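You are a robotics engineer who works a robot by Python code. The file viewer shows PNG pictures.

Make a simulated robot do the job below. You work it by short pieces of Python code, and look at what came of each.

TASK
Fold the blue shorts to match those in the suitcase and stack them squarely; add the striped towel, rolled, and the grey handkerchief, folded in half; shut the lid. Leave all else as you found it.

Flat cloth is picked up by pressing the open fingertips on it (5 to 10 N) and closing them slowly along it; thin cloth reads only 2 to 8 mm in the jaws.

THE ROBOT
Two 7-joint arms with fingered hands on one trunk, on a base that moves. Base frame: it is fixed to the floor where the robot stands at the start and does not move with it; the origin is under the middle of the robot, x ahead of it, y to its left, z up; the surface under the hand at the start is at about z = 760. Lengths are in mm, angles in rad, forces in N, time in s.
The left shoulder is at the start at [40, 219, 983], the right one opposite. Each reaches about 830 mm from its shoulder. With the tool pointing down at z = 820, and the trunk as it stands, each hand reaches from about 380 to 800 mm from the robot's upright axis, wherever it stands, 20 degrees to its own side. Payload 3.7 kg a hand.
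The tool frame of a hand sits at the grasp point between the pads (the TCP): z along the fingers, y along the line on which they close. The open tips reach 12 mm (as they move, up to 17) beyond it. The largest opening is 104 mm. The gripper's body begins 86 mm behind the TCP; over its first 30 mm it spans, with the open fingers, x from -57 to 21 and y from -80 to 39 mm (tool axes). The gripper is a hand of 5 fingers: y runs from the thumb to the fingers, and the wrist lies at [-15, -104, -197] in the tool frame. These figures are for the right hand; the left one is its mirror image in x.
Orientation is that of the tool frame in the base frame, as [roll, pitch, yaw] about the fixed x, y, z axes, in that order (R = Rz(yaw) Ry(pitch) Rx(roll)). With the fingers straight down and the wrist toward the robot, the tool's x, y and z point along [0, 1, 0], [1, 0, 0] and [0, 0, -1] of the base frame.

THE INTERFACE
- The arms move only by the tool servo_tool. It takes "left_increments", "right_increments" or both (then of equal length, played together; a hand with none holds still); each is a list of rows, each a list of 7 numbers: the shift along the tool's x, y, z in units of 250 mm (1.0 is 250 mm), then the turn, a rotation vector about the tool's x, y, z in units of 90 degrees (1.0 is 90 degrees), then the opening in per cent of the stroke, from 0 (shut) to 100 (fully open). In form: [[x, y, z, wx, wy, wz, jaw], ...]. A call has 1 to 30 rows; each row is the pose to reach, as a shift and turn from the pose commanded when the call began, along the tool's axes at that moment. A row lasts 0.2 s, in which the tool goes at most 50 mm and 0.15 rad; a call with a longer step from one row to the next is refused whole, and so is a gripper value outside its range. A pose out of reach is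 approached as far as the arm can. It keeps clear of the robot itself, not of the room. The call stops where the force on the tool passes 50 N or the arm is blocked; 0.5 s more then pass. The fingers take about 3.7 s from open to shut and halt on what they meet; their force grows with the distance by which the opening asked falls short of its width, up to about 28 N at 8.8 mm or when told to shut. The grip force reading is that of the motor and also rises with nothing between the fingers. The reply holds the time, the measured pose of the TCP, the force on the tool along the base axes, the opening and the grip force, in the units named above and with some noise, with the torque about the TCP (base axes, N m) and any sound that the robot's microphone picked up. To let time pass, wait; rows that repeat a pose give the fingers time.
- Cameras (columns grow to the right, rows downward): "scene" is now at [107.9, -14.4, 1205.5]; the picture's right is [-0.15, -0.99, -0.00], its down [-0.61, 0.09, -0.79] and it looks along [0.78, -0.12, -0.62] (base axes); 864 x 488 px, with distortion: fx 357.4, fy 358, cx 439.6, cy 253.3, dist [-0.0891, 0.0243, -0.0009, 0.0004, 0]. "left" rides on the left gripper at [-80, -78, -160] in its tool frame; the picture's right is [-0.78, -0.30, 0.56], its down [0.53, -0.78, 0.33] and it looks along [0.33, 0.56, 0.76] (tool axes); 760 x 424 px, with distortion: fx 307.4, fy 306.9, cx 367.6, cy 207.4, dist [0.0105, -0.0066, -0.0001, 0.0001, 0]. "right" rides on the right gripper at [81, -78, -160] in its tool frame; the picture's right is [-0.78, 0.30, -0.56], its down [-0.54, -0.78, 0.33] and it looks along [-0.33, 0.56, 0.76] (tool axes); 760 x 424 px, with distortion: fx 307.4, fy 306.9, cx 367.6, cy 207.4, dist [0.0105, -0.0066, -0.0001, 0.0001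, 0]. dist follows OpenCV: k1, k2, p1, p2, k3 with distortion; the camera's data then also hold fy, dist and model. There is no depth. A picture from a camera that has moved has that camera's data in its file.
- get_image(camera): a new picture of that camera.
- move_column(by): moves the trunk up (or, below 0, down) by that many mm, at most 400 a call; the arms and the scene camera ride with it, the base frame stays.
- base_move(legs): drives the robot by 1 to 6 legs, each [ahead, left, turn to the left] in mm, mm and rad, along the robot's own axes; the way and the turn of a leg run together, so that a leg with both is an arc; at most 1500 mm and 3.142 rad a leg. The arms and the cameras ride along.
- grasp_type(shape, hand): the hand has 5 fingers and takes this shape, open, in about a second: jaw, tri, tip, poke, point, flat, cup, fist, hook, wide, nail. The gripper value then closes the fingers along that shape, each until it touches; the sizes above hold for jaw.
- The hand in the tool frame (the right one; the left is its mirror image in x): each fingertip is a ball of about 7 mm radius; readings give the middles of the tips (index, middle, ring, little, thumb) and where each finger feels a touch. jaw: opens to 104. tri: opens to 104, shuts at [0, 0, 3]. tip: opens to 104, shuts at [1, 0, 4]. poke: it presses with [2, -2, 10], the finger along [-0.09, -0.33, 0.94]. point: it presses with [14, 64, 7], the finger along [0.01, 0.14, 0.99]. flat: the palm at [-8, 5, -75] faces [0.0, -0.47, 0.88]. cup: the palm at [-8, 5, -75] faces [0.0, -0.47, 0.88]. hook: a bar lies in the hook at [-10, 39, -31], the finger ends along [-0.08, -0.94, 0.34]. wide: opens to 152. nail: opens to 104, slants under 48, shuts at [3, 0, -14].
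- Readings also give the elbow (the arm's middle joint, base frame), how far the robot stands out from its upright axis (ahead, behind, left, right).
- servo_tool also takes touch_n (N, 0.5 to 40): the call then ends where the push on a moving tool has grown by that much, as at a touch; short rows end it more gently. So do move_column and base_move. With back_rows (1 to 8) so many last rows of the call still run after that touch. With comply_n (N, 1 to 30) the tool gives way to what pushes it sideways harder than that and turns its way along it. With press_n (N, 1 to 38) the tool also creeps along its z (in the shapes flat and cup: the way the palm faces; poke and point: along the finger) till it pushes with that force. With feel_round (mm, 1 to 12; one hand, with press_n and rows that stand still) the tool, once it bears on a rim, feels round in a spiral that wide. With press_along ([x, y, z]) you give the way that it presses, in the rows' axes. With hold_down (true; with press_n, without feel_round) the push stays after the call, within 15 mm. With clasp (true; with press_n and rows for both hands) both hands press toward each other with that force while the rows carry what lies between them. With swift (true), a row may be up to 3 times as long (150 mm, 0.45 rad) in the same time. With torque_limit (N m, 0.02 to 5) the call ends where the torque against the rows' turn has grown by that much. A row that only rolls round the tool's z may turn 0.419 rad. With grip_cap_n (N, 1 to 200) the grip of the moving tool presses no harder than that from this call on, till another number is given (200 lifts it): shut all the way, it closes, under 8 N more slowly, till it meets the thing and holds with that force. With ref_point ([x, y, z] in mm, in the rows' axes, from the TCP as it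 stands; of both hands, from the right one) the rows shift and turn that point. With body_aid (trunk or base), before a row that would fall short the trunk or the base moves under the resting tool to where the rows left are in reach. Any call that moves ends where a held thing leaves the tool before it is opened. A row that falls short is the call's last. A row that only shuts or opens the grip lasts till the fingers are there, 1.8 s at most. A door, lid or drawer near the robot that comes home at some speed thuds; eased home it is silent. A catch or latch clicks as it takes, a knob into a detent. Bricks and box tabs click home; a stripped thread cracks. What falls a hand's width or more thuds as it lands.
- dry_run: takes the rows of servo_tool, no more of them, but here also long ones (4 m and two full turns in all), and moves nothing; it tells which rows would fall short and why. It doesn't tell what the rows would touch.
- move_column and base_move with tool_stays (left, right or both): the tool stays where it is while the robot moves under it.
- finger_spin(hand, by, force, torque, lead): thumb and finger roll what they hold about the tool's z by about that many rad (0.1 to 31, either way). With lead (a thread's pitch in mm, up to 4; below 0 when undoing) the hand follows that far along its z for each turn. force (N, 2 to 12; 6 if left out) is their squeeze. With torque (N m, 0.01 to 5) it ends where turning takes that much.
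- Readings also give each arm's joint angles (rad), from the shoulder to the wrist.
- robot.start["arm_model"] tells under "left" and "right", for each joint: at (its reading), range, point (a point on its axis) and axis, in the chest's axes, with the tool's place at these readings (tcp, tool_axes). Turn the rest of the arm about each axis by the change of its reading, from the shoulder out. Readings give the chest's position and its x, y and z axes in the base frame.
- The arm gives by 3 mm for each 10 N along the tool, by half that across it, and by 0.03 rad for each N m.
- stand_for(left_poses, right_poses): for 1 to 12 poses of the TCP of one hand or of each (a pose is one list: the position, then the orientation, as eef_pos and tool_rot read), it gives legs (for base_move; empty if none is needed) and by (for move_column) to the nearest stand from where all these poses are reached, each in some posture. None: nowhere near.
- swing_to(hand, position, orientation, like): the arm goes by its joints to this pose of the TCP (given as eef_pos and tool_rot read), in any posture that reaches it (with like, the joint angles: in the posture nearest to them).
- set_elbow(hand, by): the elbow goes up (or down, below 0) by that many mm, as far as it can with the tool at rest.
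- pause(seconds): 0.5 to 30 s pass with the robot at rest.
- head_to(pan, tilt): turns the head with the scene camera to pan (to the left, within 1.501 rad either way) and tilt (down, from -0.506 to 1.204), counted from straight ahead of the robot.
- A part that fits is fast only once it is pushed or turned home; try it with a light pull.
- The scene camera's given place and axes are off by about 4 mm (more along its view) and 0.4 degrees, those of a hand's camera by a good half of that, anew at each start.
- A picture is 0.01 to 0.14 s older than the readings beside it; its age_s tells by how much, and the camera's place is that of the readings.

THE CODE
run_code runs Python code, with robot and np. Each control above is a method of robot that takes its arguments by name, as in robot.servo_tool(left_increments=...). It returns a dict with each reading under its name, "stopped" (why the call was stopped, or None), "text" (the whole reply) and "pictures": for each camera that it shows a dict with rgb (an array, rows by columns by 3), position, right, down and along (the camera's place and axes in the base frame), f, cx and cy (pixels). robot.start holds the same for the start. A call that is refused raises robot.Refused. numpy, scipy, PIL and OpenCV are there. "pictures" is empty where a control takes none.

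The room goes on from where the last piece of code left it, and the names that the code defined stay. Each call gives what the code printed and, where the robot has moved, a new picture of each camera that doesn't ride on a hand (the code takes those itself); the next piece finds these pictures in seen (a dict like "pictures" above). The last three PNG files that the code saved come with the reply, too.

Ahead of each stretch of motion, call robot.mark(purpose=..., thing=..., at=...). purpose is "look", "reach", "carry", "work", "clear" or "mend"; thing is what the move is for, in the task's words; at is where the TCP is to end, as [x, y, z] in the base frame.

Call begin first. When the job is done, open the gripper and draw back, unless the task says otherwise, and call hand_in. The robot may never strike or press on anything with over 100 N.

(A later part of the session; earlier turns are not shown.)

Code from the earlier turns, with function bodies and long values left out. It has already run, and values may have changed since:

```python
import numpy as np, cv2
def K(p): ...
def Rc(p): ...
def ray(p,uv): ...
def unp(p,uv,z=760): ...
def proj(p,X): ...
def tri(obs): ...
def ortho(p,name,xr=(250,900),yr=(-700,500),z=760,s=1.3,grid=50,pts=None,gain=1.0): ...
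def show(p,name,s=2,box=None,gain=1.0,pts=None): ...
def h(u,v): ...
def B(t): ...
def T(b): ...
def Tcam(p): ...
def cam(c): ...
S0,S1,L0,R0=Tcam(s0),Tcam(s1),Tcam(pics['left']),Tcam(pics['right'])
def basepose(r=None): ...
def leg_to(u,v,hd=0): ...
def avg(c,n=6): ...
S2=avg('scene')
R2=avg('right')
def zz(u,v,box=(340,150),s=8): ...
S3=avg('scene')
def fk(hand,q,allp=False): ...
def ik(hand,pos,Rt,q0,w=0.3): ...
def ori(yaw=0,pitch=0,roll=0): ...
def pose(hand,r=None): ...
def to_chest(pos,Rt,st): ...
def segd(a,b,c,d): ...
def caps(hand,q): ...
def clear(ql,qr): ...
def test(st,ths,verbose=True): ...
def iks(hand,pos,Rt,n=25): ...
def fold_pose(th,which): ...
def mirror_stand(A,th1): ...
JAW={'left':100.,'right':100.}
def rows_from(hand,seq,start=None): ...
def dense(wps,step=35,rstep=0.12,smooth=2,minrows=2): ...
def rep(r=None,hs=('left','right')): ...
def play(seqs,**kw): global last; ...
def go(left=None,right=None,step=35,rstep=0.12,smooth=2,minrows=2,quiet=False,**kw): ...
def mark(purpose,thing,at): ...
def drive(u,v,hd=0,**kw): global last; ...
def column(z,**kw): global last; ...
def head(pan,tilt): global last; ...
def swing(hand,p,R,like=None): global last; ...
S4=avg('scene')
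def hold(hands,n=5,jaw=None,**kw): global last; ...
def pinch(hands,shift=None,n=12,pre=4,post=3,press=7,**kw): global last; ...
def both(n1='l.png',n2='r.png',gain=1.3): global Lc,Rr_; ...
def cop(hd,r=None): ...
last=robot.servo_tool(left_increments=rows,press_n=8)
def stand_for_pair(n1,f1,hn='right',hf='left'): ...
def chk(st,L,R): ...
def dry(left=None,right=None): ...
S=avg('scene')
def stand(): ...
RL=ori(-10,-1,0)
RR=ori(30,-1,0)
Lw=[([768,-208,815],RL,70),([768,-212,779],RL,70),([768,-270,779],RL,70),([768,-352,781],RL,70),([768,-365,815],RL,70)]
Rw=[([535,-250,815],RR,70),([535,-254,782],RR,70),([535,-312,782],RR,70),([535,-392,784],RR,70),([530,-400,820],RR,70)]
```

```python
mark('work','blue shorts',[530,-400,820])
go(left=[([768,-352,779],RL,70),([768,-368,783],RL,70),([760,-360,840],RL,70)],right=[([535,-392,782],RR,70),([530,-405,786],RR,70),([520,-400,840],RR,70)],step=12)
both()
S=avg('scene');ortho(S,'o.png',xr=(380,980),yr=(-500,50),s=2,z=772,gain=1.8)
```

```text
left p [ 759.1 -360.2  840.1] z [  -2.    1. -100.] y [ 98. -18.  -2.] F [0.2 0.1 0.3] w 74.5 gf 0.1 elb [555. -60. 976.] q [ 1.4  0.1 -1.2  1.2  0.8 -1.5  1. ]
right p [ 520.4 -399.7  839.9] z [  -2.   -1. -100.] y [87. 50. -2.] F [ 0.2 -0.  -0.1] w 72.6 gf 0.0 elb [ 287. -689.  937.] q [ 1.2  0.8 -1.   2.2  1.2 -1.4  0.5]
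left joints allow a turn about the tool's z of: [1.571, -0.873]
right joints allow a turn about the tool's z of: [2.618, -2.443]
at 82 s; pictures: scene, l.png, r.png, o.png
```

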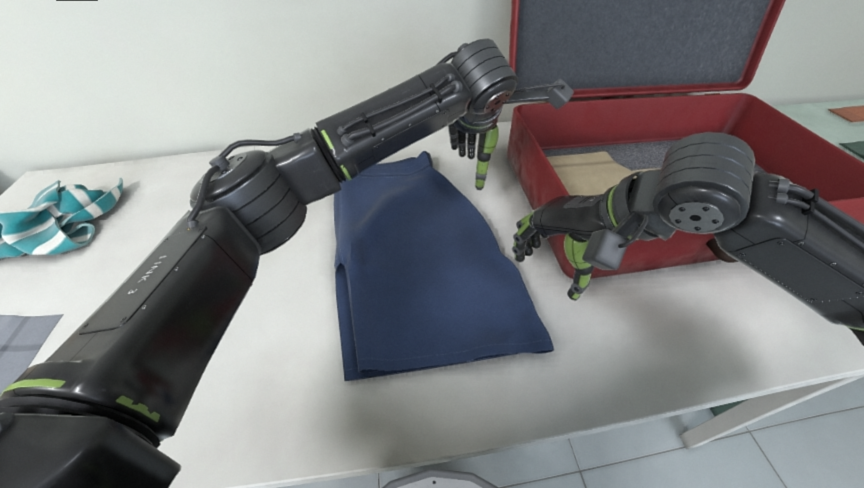

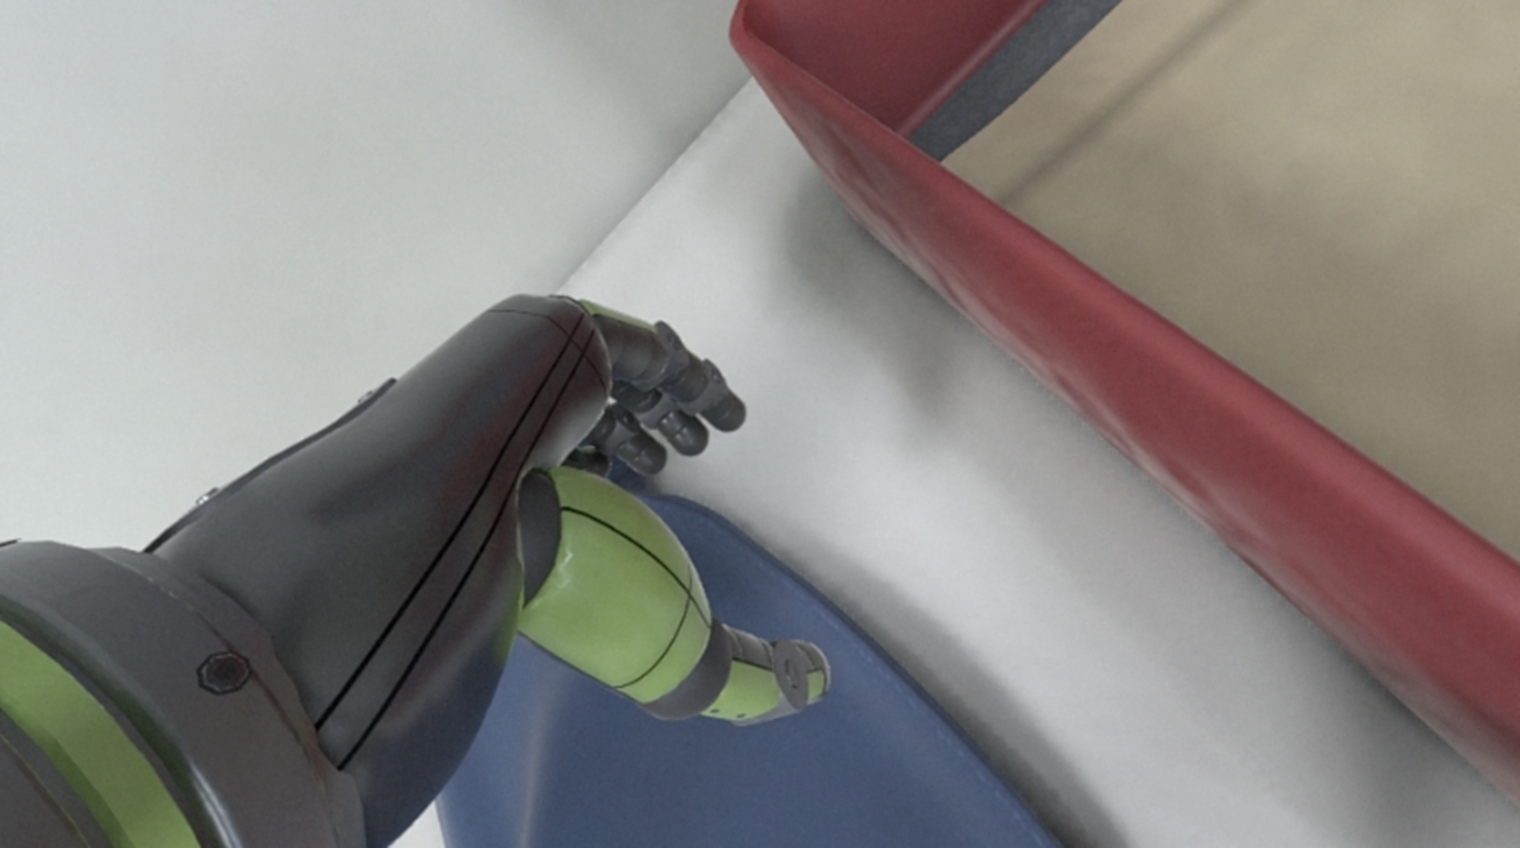

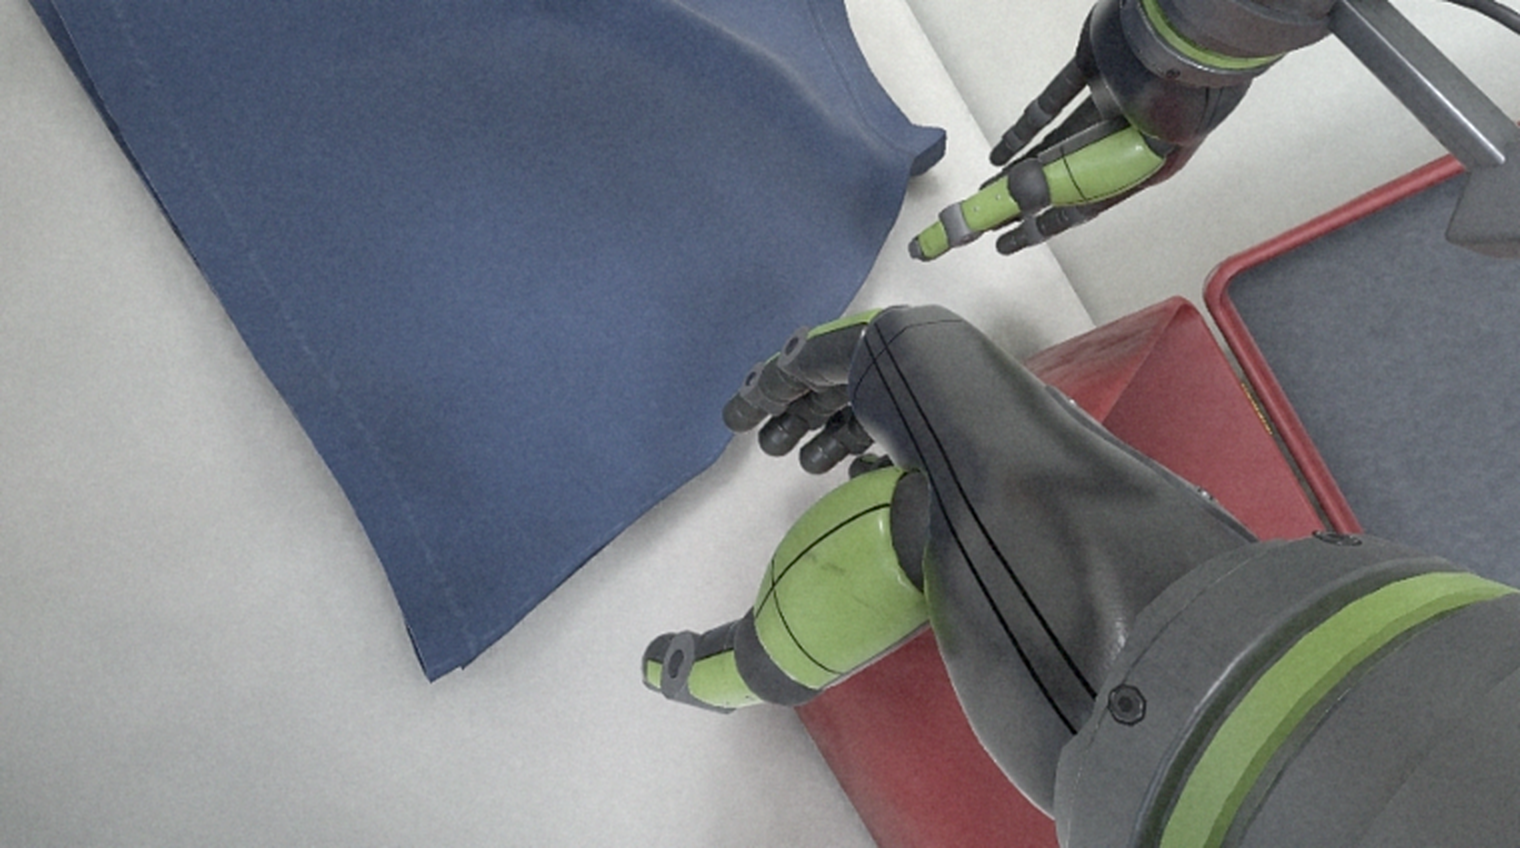

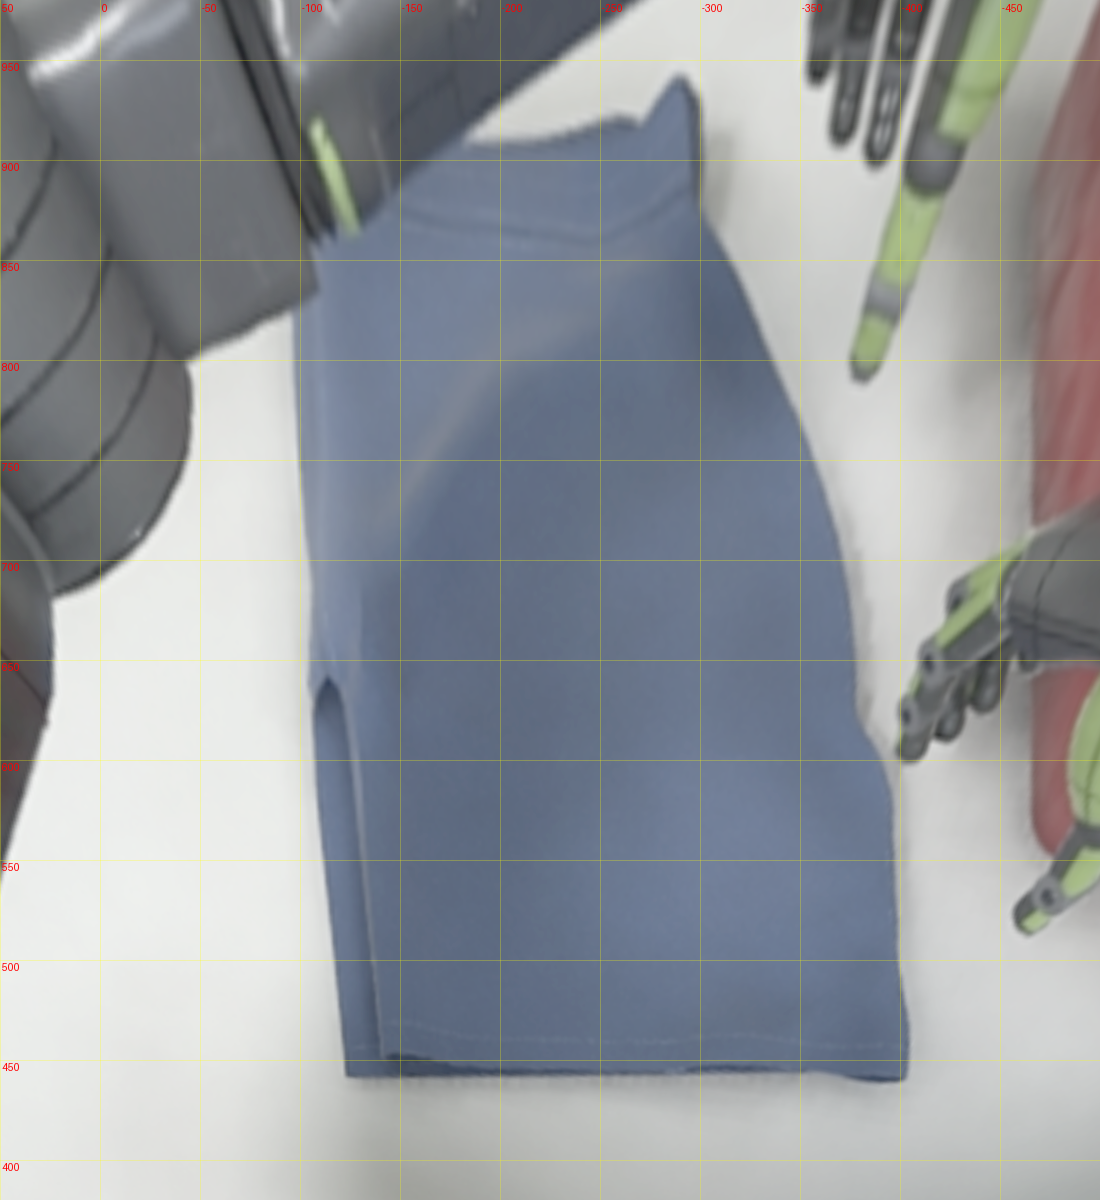

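```python
S6=S
def line_tri(obs):
    """3D line from image segments in several views: returns point, direction"""
    N=[];d=[]
    for p,a,b in obs:
        n=np.cross(ray(p,a),ray(p,b));n/=np.linalg.norm(n);N.append(n);d.append(n@np.array(p['position']))
    return np.array(N),np.array(d)
show(S6,'z.png',s=4,box=(490,0,864,300),gain=1.3)
show(S4,'z2.png',s=4,box=(550,0,864,230),gain=1.3)
st=(160,-243,0,1100)
RLp=ori(-4,-1.5,-3);RRp=ori(4,-1.5,3)
chk(st,[([652,-140,z],RLp) for z in (850,776,950,1115)],[([652,-348,z],RRp) for z in (850,776,950,1115)])
st=(165,-645,0,1100)
P=[(865,1115),(860,1020),(760,920),(665,830)]
chk(st,[([u,-540,z],ori(-10,15,0)) for u,z in P],[([u,-748,z],ori(10,15,0)) for u,z in P])
```

```text
err 0.0 0.0 clear 24 L [ 492.  103. -250.] R [ 492. -105. -250.] ql [ 1.2  0.7 -1.3  2.   0.8 -1.4  1.2] qr [ 1.1  0.6 -1.1  2.   0.7 -1.5  1.1]
err 0.0 0.0 clear 24 L [ 492.  103. -324.] R [ 492. -105. -324.] ql [ 1.   0.7 -1.3  1.9  0.6 -1.3  1.2] qr [ 0.9  0.6 -1.2  1.9  0.6 -1.4  1.1]
err 0.0 0.0 clear 24 L [ 492.  103. -150.] R [ 492. -105. -150.] ql [ 1.3  0.6 -1.1  2.   1.  -1.6  1.1] qr [ 1.2  0.6 -1.   2.   0.9 -1.7  1.1]
err 0.0 0.0 clear 24 L [492. 103.  15.] R [ 492. -105.   15.] ql [ 1.7  0.5 -1.   1.7  1.2 -1.9  1. ] qr [ 1.6  0.5 -0.9  1.8  1.1 -1.9  1. ]
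err 0.0 0.0 clear 39 L [700. 105.  15.] R [ 700. -103.   15.] ql [ 1.6  0.3 -1.   1.   0.9 -1.3  0.5] qr [ 1.7  0.3 -1.1  1.   0.9 -1.3  0.5]
err 0.0 0.0 clear 39 L [695. 105. -80.] R [ 695. -103.  -80.] ql [ 1.5  0.4 -1.1  1.2  0.8 -1.2  0.6] qr [ 1.5  0.4 -1.1  1.2  0.8 -1.2  0.6]
err 0.0 0.0 clear 39 L [ 595.  105. -180.] R [ 595. -103. -180.] ql [ 1.2  0.6 -1.1  1.8  0.6 -1.3  0.9] qr [ 1.2  0.6 -1.2  1.8  0.6 -1.2  0.9]
err 0.0 0.0 clear 39 L [ 500.  105. -270.] R [ 500. -103. -270.] ql [ 0.9  0.7 -1.2  2.1  0.3 -1.3  1.1] qr [ 1.   0.7 -1.3  2.1  0.3 -1.3  1.2]
at 82 s; pictures: z.png, z2.png
```

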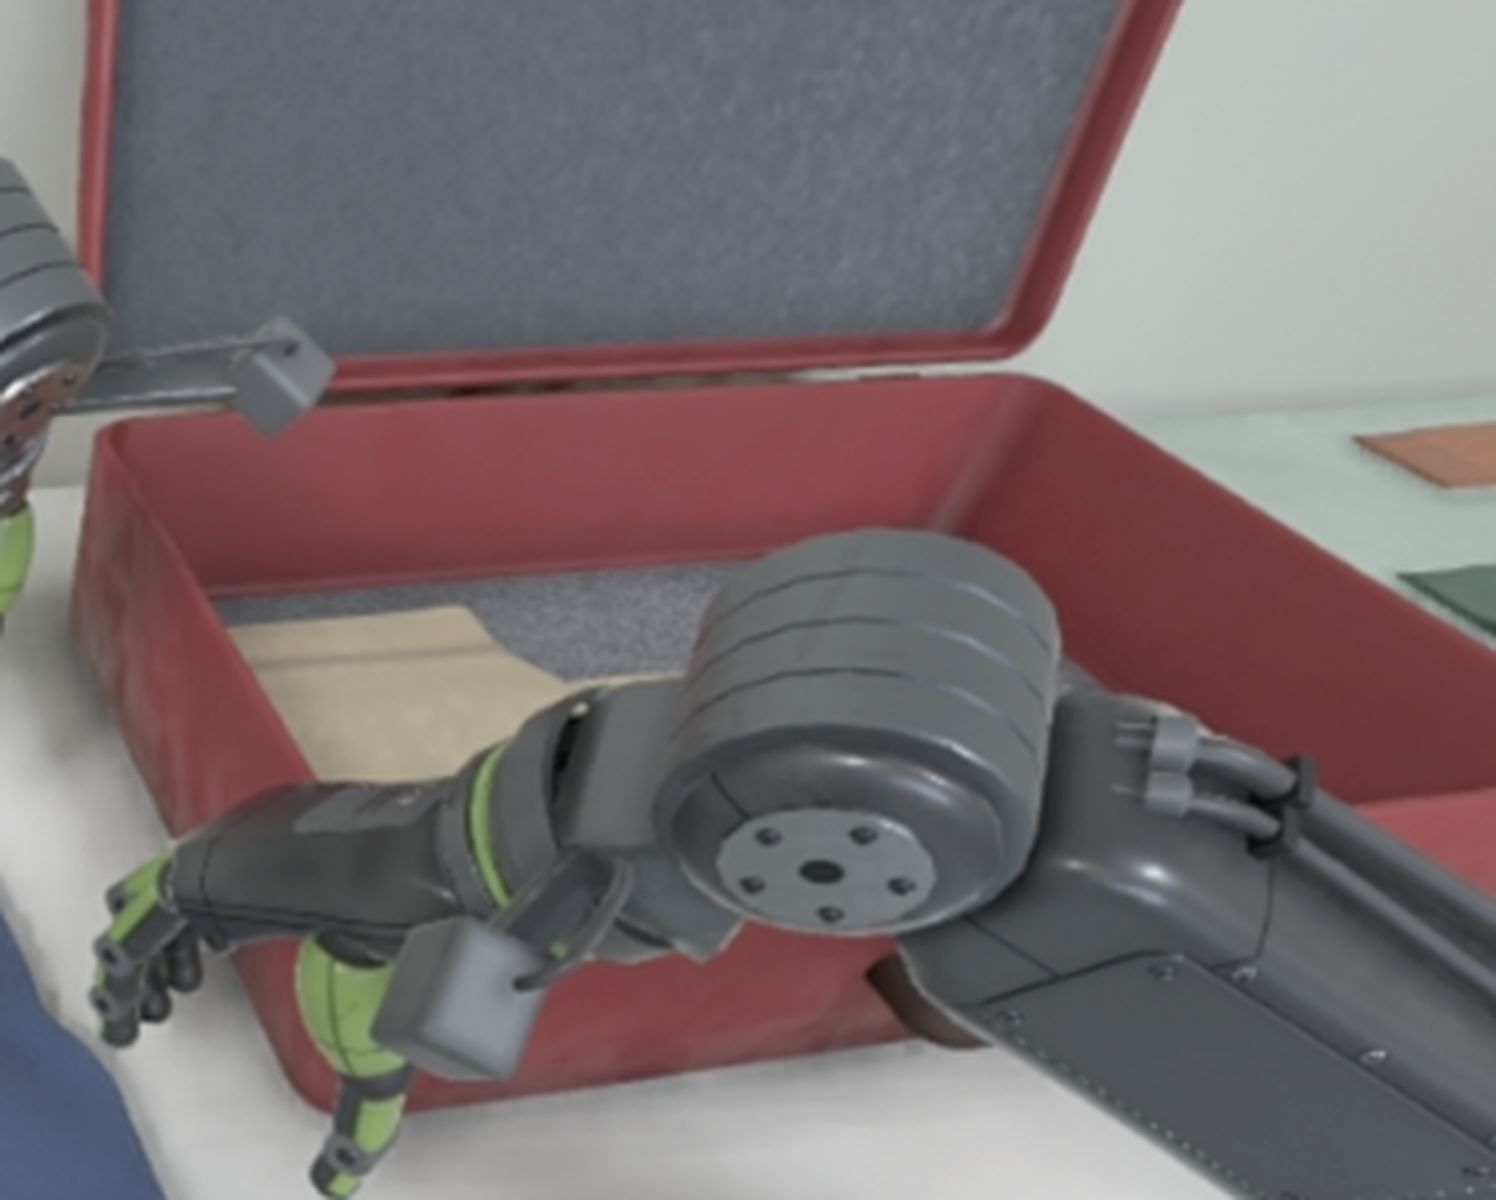

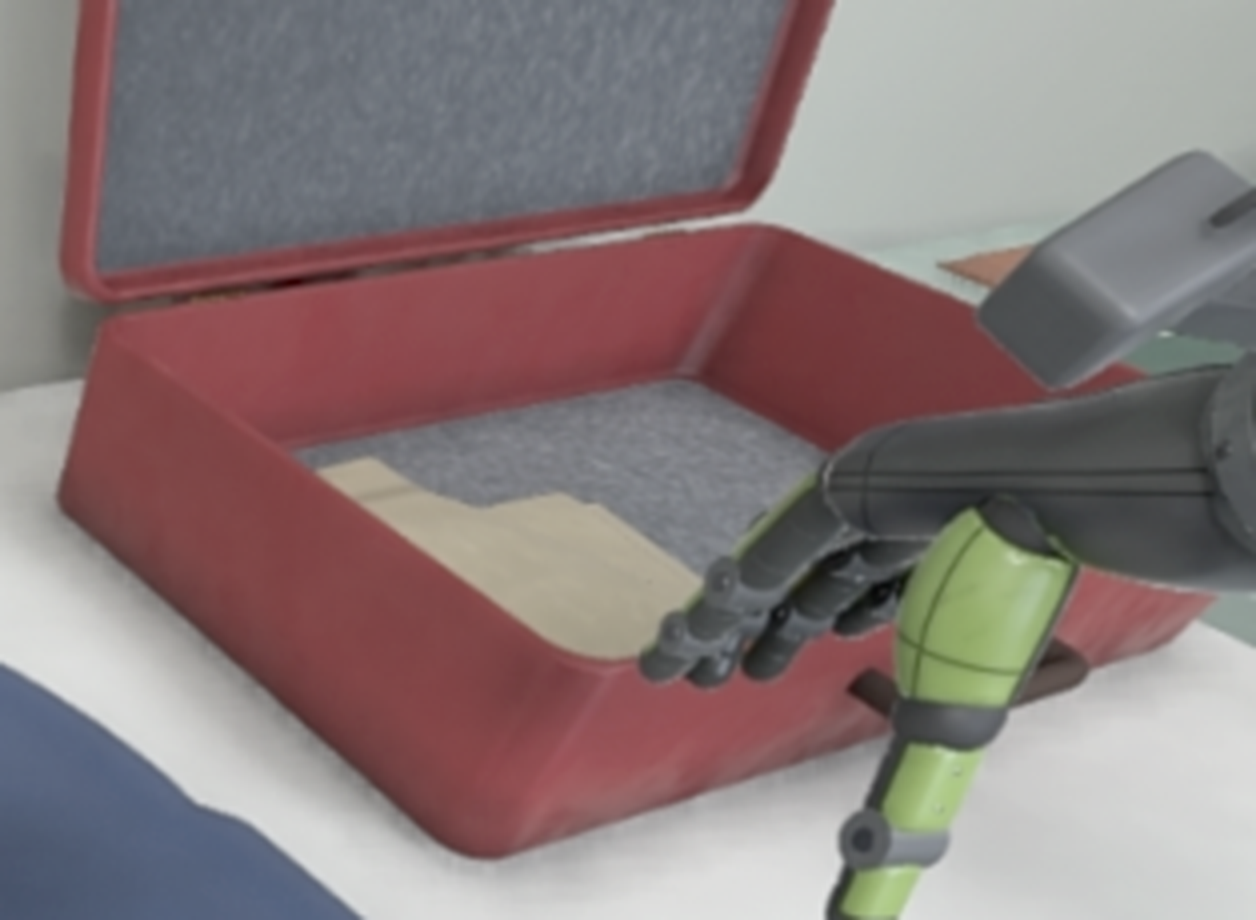

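```python
z1=lambda u,v: zz(u,v,(380,130),6); z4=lambda u,v: zz(u,v,(550,0),4); z6=lambda u,v: zz(u,v,(490,0),4)
def pt(n,obs):
    X,e=tri(obs);print(n,X,np.round(e,1));return X
pt('tan waist R',[(S1,z1(533,431)),(S2,zz(722,163)),(S3,h(1241,146)),(S4,z4(372,458)),(S6,z6(467,605))])
pt('tan hem1',[(S1,z1(772,440)),(S2,zz(1070,213)),(S3,h(1328,203)),(S4,z4(565,492))])
pt('tan hem2',[(S1,z1(820,449)),(S2,zz(1137,229)),(S3,h(1343,215)),(S4,z4(600,503))])
pt('floor BR',[(S1,z1(938,292)),(S2,h(1058,272)),(S3,h(1508,160)),(S4,z4(688,380))])
pt('rim BR',[(S1,z1(950,116)),(S3,h(1590,82)),(S4,z4(768,226)),(S6,z6(1035,378))])
pt('rim BL',[(S1,z1(115,305)),(S2,h(690,310)),(S3,h(1080,32)),(S4,z4(108,325)),(S6,z6(103,428))])
pt('rim FL',[(S1,z1(630,622)),(S2,h(797,513)),(S3,h(1090,293)),(S4,z4(600,668))])
pt('lid TR',[(S1,h(1060,65)),(R2,h(1277,212))])
pt('lid BL',[(S1,z1(85,275)),(S2,h(683,290)),(S3,h(1085,16)),(S4,z4(78,292))])
# lid plane from its left edge at v=-470 and right edge at v=-1040
def onv(p,uv,v):
    d=ray(p,uv);o=np.array(p['position']);return o+d*(v-o[1])/d[1]
for uv in [(729,80),(748,190)]: print(onv(S1,h(*uv),-468))
print(onv(S4,z4(80,0),-468),onv(S4,z4(60,250),-468))
```

```text
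tan waist R [ 870.7 -692.4  781. ] [1.4 1.1 2.5 0.1 0.5]
tan hem1 [ 796.7 -789.1  779.2] [1.3 0.9 1.6 0.7]
tan hem2 [ 782.4 -807.5  776. ] [2.8 0.6 2.8 0.8]
floor BR [  911.3 -1048.2   769.4] [3.7 7.1 4.9 1.4]
rim BR [  919.  -1049.5   876.2] [5.6 2.8 3.1 0.9]
rim BL [ 904.8 -475.6  880.6] [2.2 2.8 2.1 0.8 1.8]
rim FL [ 554.2 -479.4  876.8] [3.4 2.8 1.1 1.6]
lid TR [ 953.4 -977.6 1234.6] [1.6 1.6]
lid BL [ 940.3 -480.5  883.1] [2.1 1.4 4.5 2.6]
[1026.9 -468.  1214.8]
[ 996.5 -468.  1088.3]
[ 984.2 -468.  1026.2] [ 953.5 -468.   905.5]
at 82 s; pictures: none, as the robot has not moved
```

```python
mark('reach','blue shorts',[652,-348,815])
column(1100)
drive(160,-243,0)
Lw=[([652,-140,870],RLp,90),([652,-140,815],RLp,90)];Rw=[([652,-348,870],RRp,90),([652,-348,815],RRp,90)]
rep()
if dry(left=Lw,right=Rw):
    go(left=Lw,right=Rw,step=28)
    both()
    print(last['left_fingertips'],last['right_fingertips'])
```

```text
chest [ 153.8 -200.  1099.8] None
base 157.2 -243.7 0.4 None
left p [ 786.2 -243.1  930.4] z [  -2.   -0. -100.] y [100.   9.  -2.] F [0.2 0.2 0.2] w 74.5 gf 0.1 elb [ 513.   -6. 1069.] q [ 1.4  0.1 -1.3  1.2  0.8 -1.5  1. ]
right p [ 565.2 -343.3  930.3] z [  -1.   -2. -100.] y [71. 71. -2.] F [-0.   0.6  0.4] w 72.6 gf 0.0 elb [ 416. -686. 1030.] q [ 1.2  0.8 -1.   2.2  1.2 -1.4  0.5]
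every row is in reach
left p [ 651.9 -140.   814.2] z [  -2.   -5. -100.] y [100.  -7.  -2.] F [ 0.2 -0.   0.4] w 94.5 gf 0.1 elb [430. 157. 986.] q [ 1.1  0.7 -1.3  2.   0.7 -1.4  1.2]
right p [ 652.4 -348.3  814.7] z [  -3.    5. -100.] y [100.   7.  -2.] F [-0.   0.4 -0.1] w 93.2 gf 0.1 elb [ 427. -642.  968.] q [ 1.   0.7 -1.2  2.   0.6 -1.4  1.1]
left joints allow a turn about the tool's z of: [3.665, -2.094]
right joints allow a turn about the tool's z of: [2.094, -3.665]
[[-5.6, 54.7, 4.5], [11.0, 53.0, 3.5], [28.0, 53.7, 0.1], [43.5, 53.5, -16.9], [-0.3, -54.8, 2.2]] [[6.1, 53.8, 3.5], [-10.3, 52.9, 3.3], [-28.4, 54.3, -0.2], [-43.9, 50.6, -15.8], [-0.3, -55.3, 3.0]]
at 88 s; pictures: scene, l.png, r.png
```

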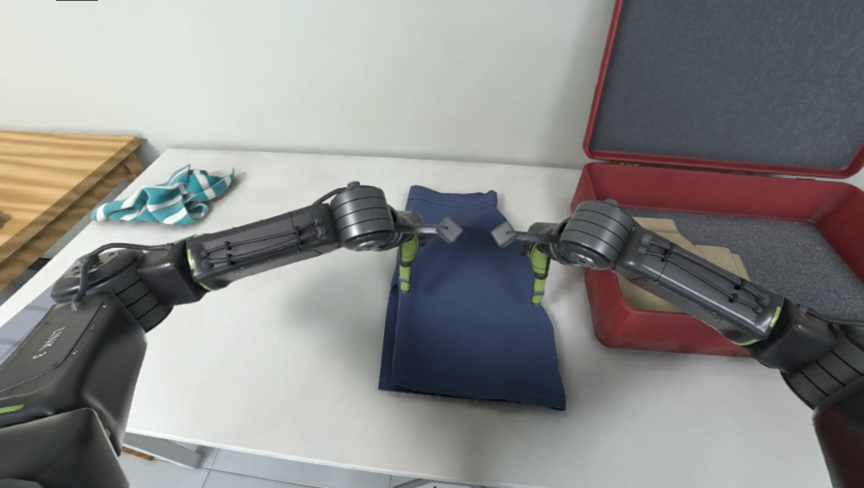

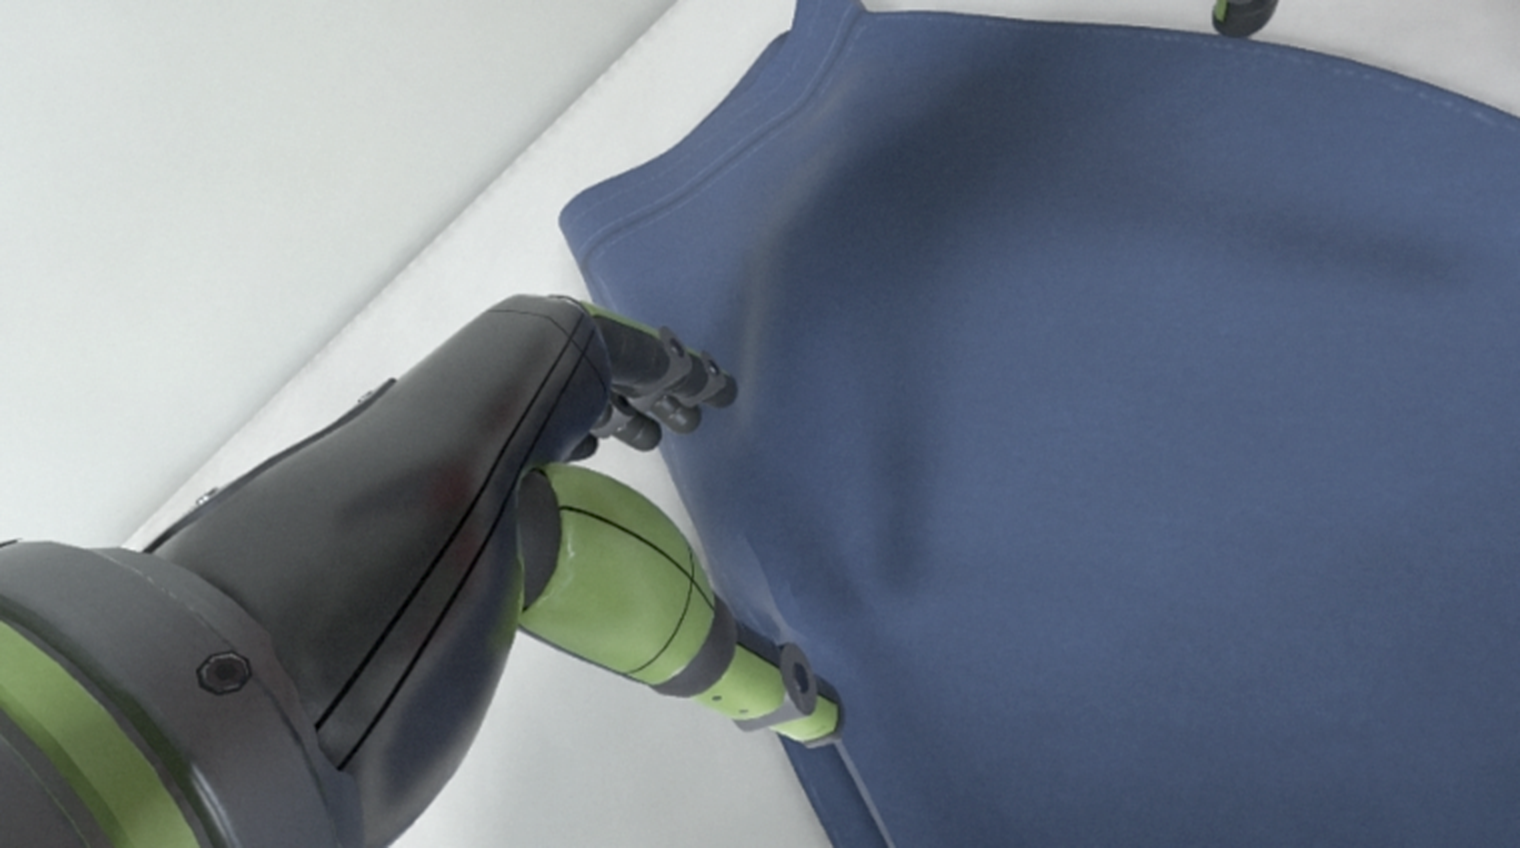

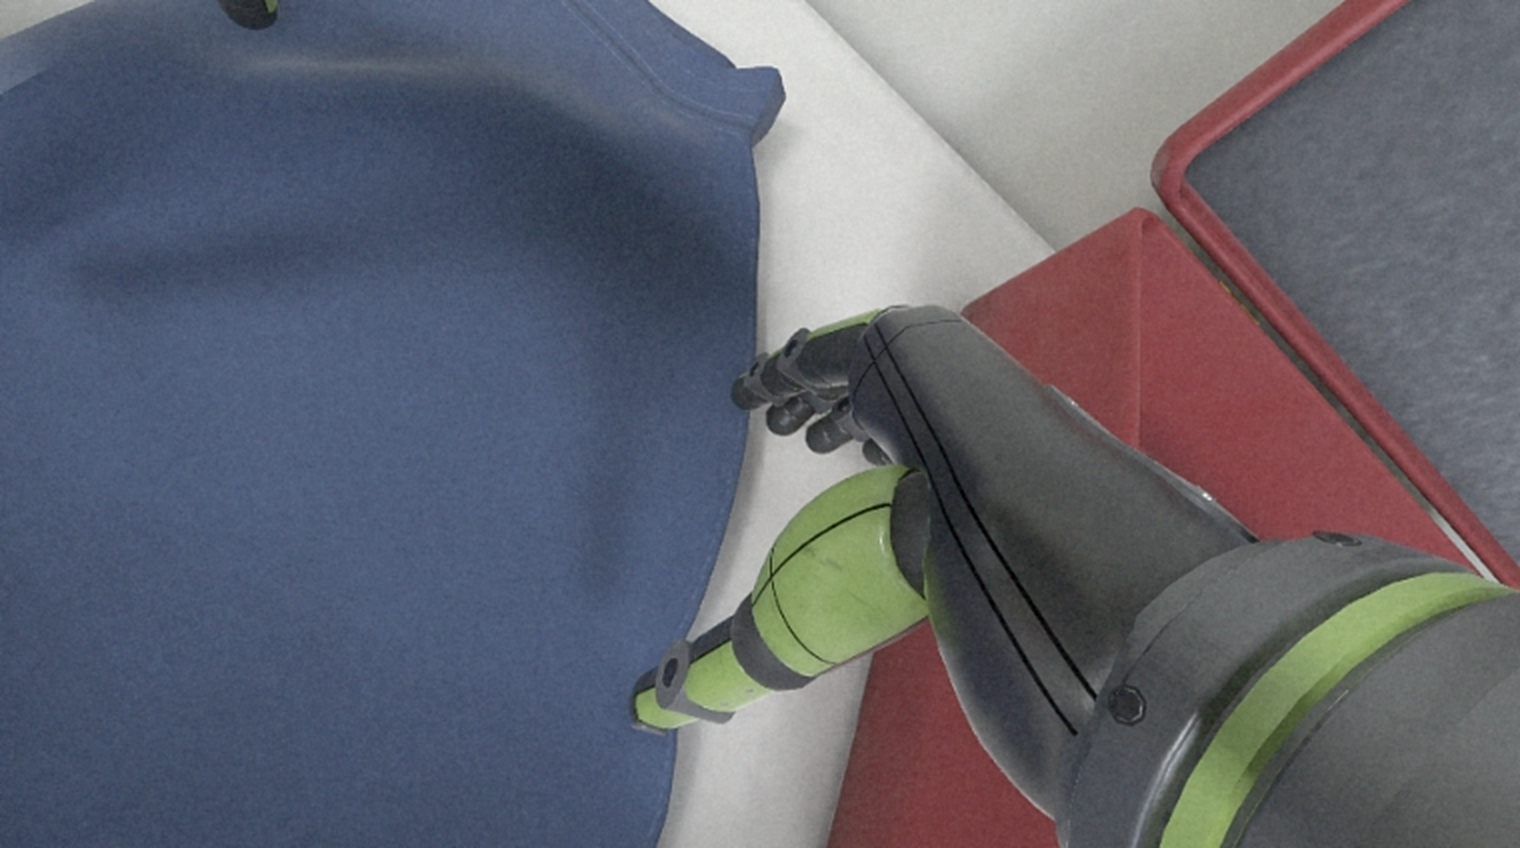

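```python
Lw=[([652,-143,788],RLp,90)];Rw=[([652,-338,788],RRp,90)]
if dry(left=Lw,right=Rw):
    mark('reach','blue shorts',[652,-338,777])
    go(left=Lw,right=Rw,step=12,quiet=True)
    hold(('left','right'),n=10,press_n=8)
    print(cop('left'),cop('right'));print(last['left_fingertips'],last['right_fingertips'])
    both()
```

```text
every row is in reach
left p [ 652.6 -144.8  773.2] z [  -2.   -5. -100.] y [100.  -7.  -1.] F [-0.7  0.4  6.8] w 94.2 gf 0.0 elb [423. 152. 965.] q [ 1.   0.6 -1.3  1.9  0.6 -1.3  1.2]
right p [ 651.8 -336.5  776.8] z [  -1.    5. -100.] y [100.   7.  -1.] F [-1.8 -0.5  8. ] w 93.7 gf 0.0 elb [ 423. -632.  951.] q [ 1.   0.6 -1.2  1.9  0.5 -1.4  1.2]
left_mean force: [0.23, -0.11, 2.97]
right_mean force: [-0.84, 0.26, 4.3]
left joints allow a turn about the tool's z of: [3.665, -2.094]
right joints allow a turn about the tool's z of: [2.094, -3.665]
(array([-0. , -0.8, -6.8]), array([19.7, 39.4])) (array([ 0. , -1.9, -8. ]), array([-21.3,  43. ]))
[[-5.6, 54.7, 4.5], [11.0, 53.0, 3.5], [27.1, 54.8, -0.9], [43.5, 53.5, -16.9], [-0.3, -54.8, 2.2]] [[6.1, 53.8, 3.5], [-10.8, 53.6, 4.4], [-28.4, 54.3, -0.2], [-43.6, 51.0, -15.8], [-0.3, -55.3, 3.0]]
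at 92 s; pictures: scene, l.png, r.png
```

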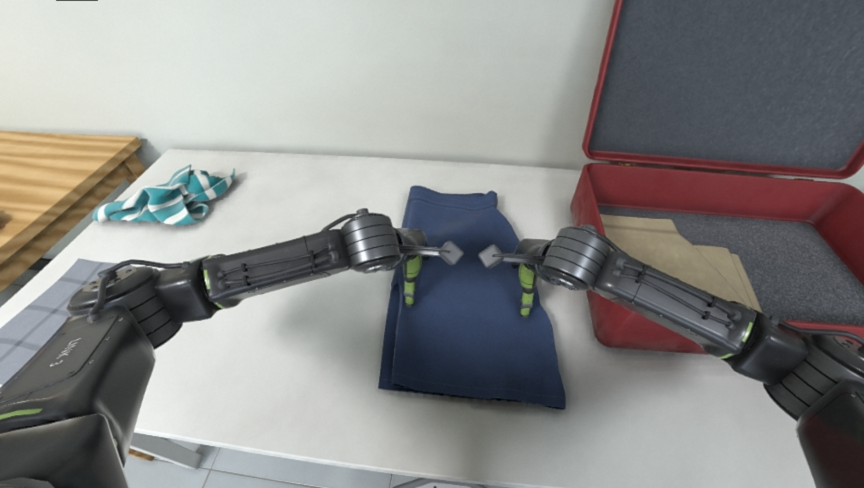

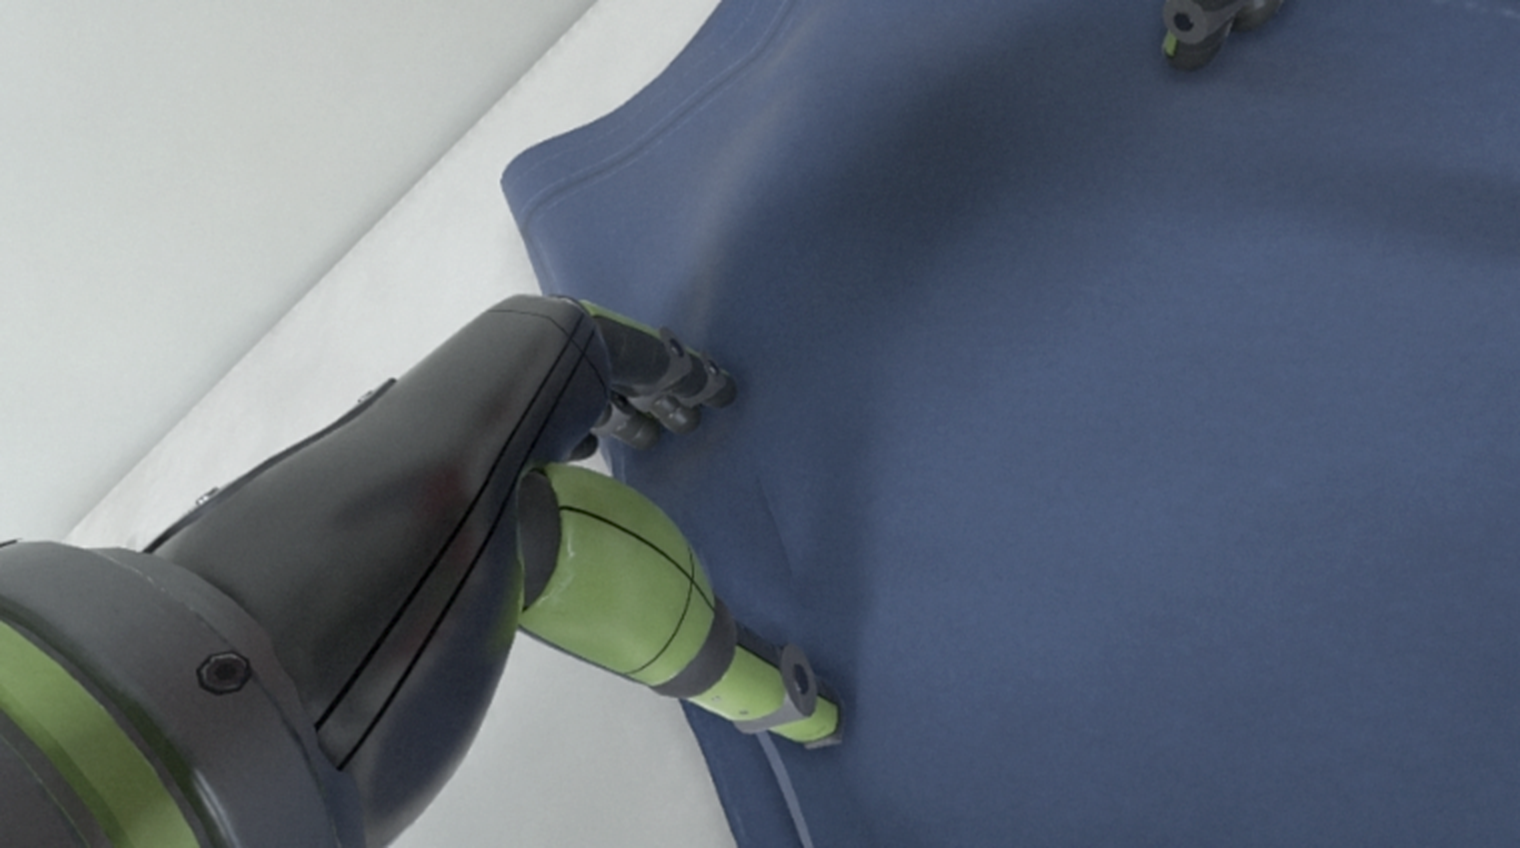

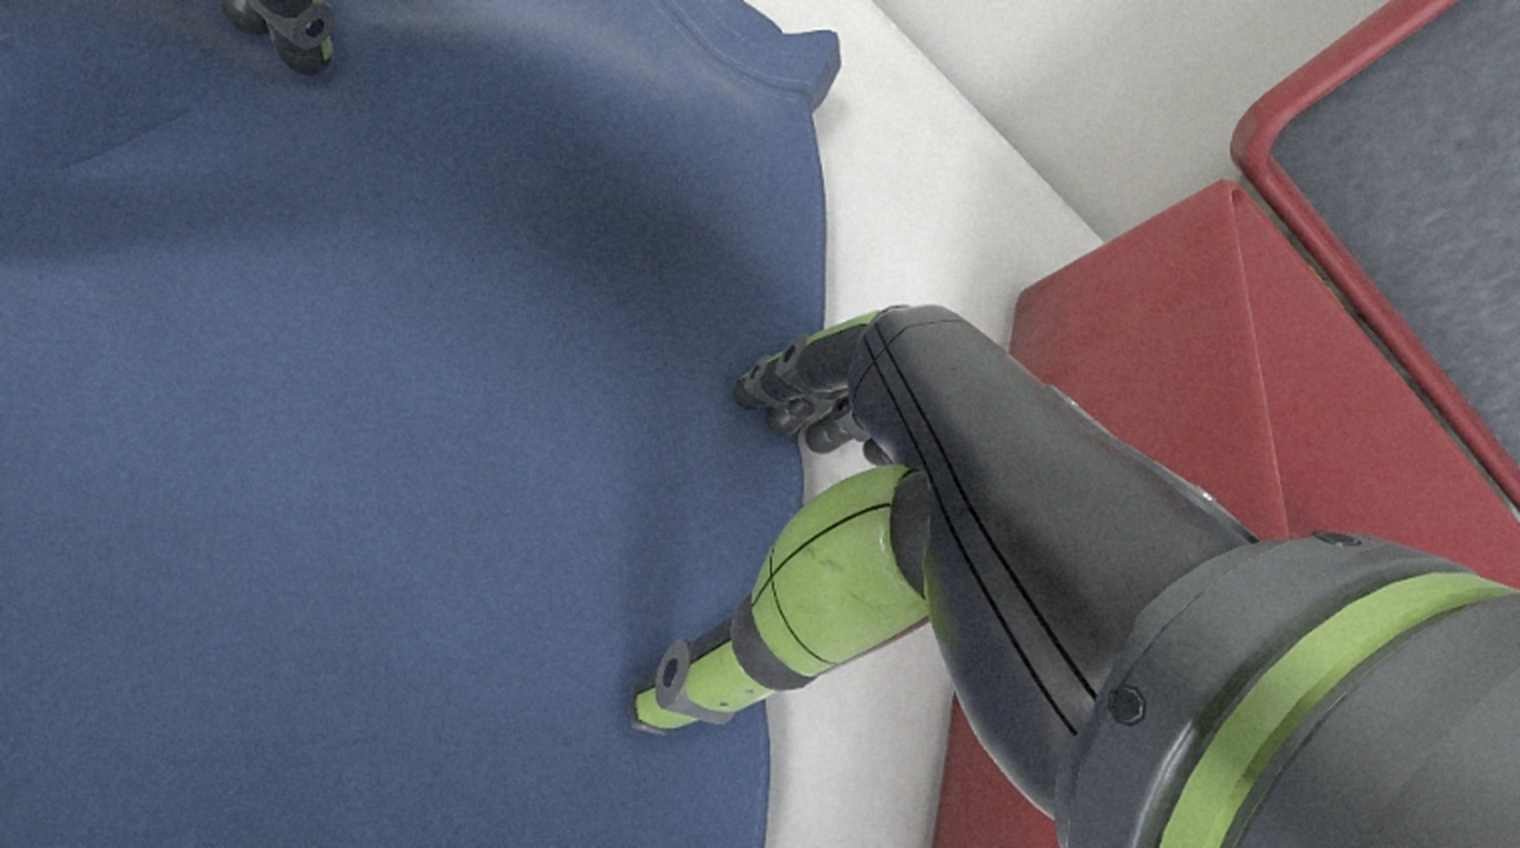

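```python
def closing(hands,j1,n,dp0=0,dp1=0,pre=0,post=0,press=8,shift=0,**kw):
    """close to j1 in n rows under press; lean back by dp0 deg first, then on to dp1"""
    global last
    a={}
    for hd in hands:
        j0=JAW[hd];rows=[[0,0,0,dp0/90,0,0,float(j0)]]*pre
        for k in range(1,n+1): rows.append([0,shift*k/n/250,0,(dp0+(dp1-dp0)*k/n)/90,0,0,float(j0+(j1-j0)*k/n)])
        rows+=[rows[-1]]*post;a[hd+'_increments']=rows;JAW[hd]=j1
    last=robot.servo_tool(**a,press_n=press,**kw);rep(last,hands)
    for hd in hands: print(hd,'cop',cop(hd)[1],last[hd+'_fingertips'])
mark('work','blue shorts',[652,-338,777])
closing(('left','right'),45,11,dp0=1.1,dp1=1.7,pre=3,post=1,press=9)
both()
```

```text
left p [ 654.  -145.1  771.8] z [  -4.   -5. -100.] y [100.  -7.  -4.] F [ 2.6 -0.9  7.6] w 26.7 gf 3.3 elb [425. 149. 966.] q [ 1.   0.6 -1.3  1.9  0.6 -1.3  1.2]
right p [ 653.5 -336.2  774.9] z [  -4.    5. -100.] y [100.   7.  -4.] F [2.  0.5 7.6] w 25.1 gf 3.6 elb [ 426. -630.  952.] q [ 1.   0.6 -1.2  1.9  0.6 -1.4  1.1]
left joints allow a turn about the tool's z of: [3.491, -2.269]
right joints allow a turn about the tool's z of: [2.094, -3.491]
left cop [13.2 10. ] [[-5.2, 17.2, 3.1], [11.2, 19.0, 1.4], [28.5, 19.2, 0.5], [42.9, 20.0, -12.1], [-0.9, -11.0, -0.2]]
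right cop [-7.8 17.3] [[5.5, 14.7, 2.8], [-11.3, 18.7, 2.2], [-27.7, 15.6, -0.3], [-43.2, 18.1, -11.8], [0.0, -10.1, -0.1]]
at 97 s; pictures: scene, l.png, r.png
```

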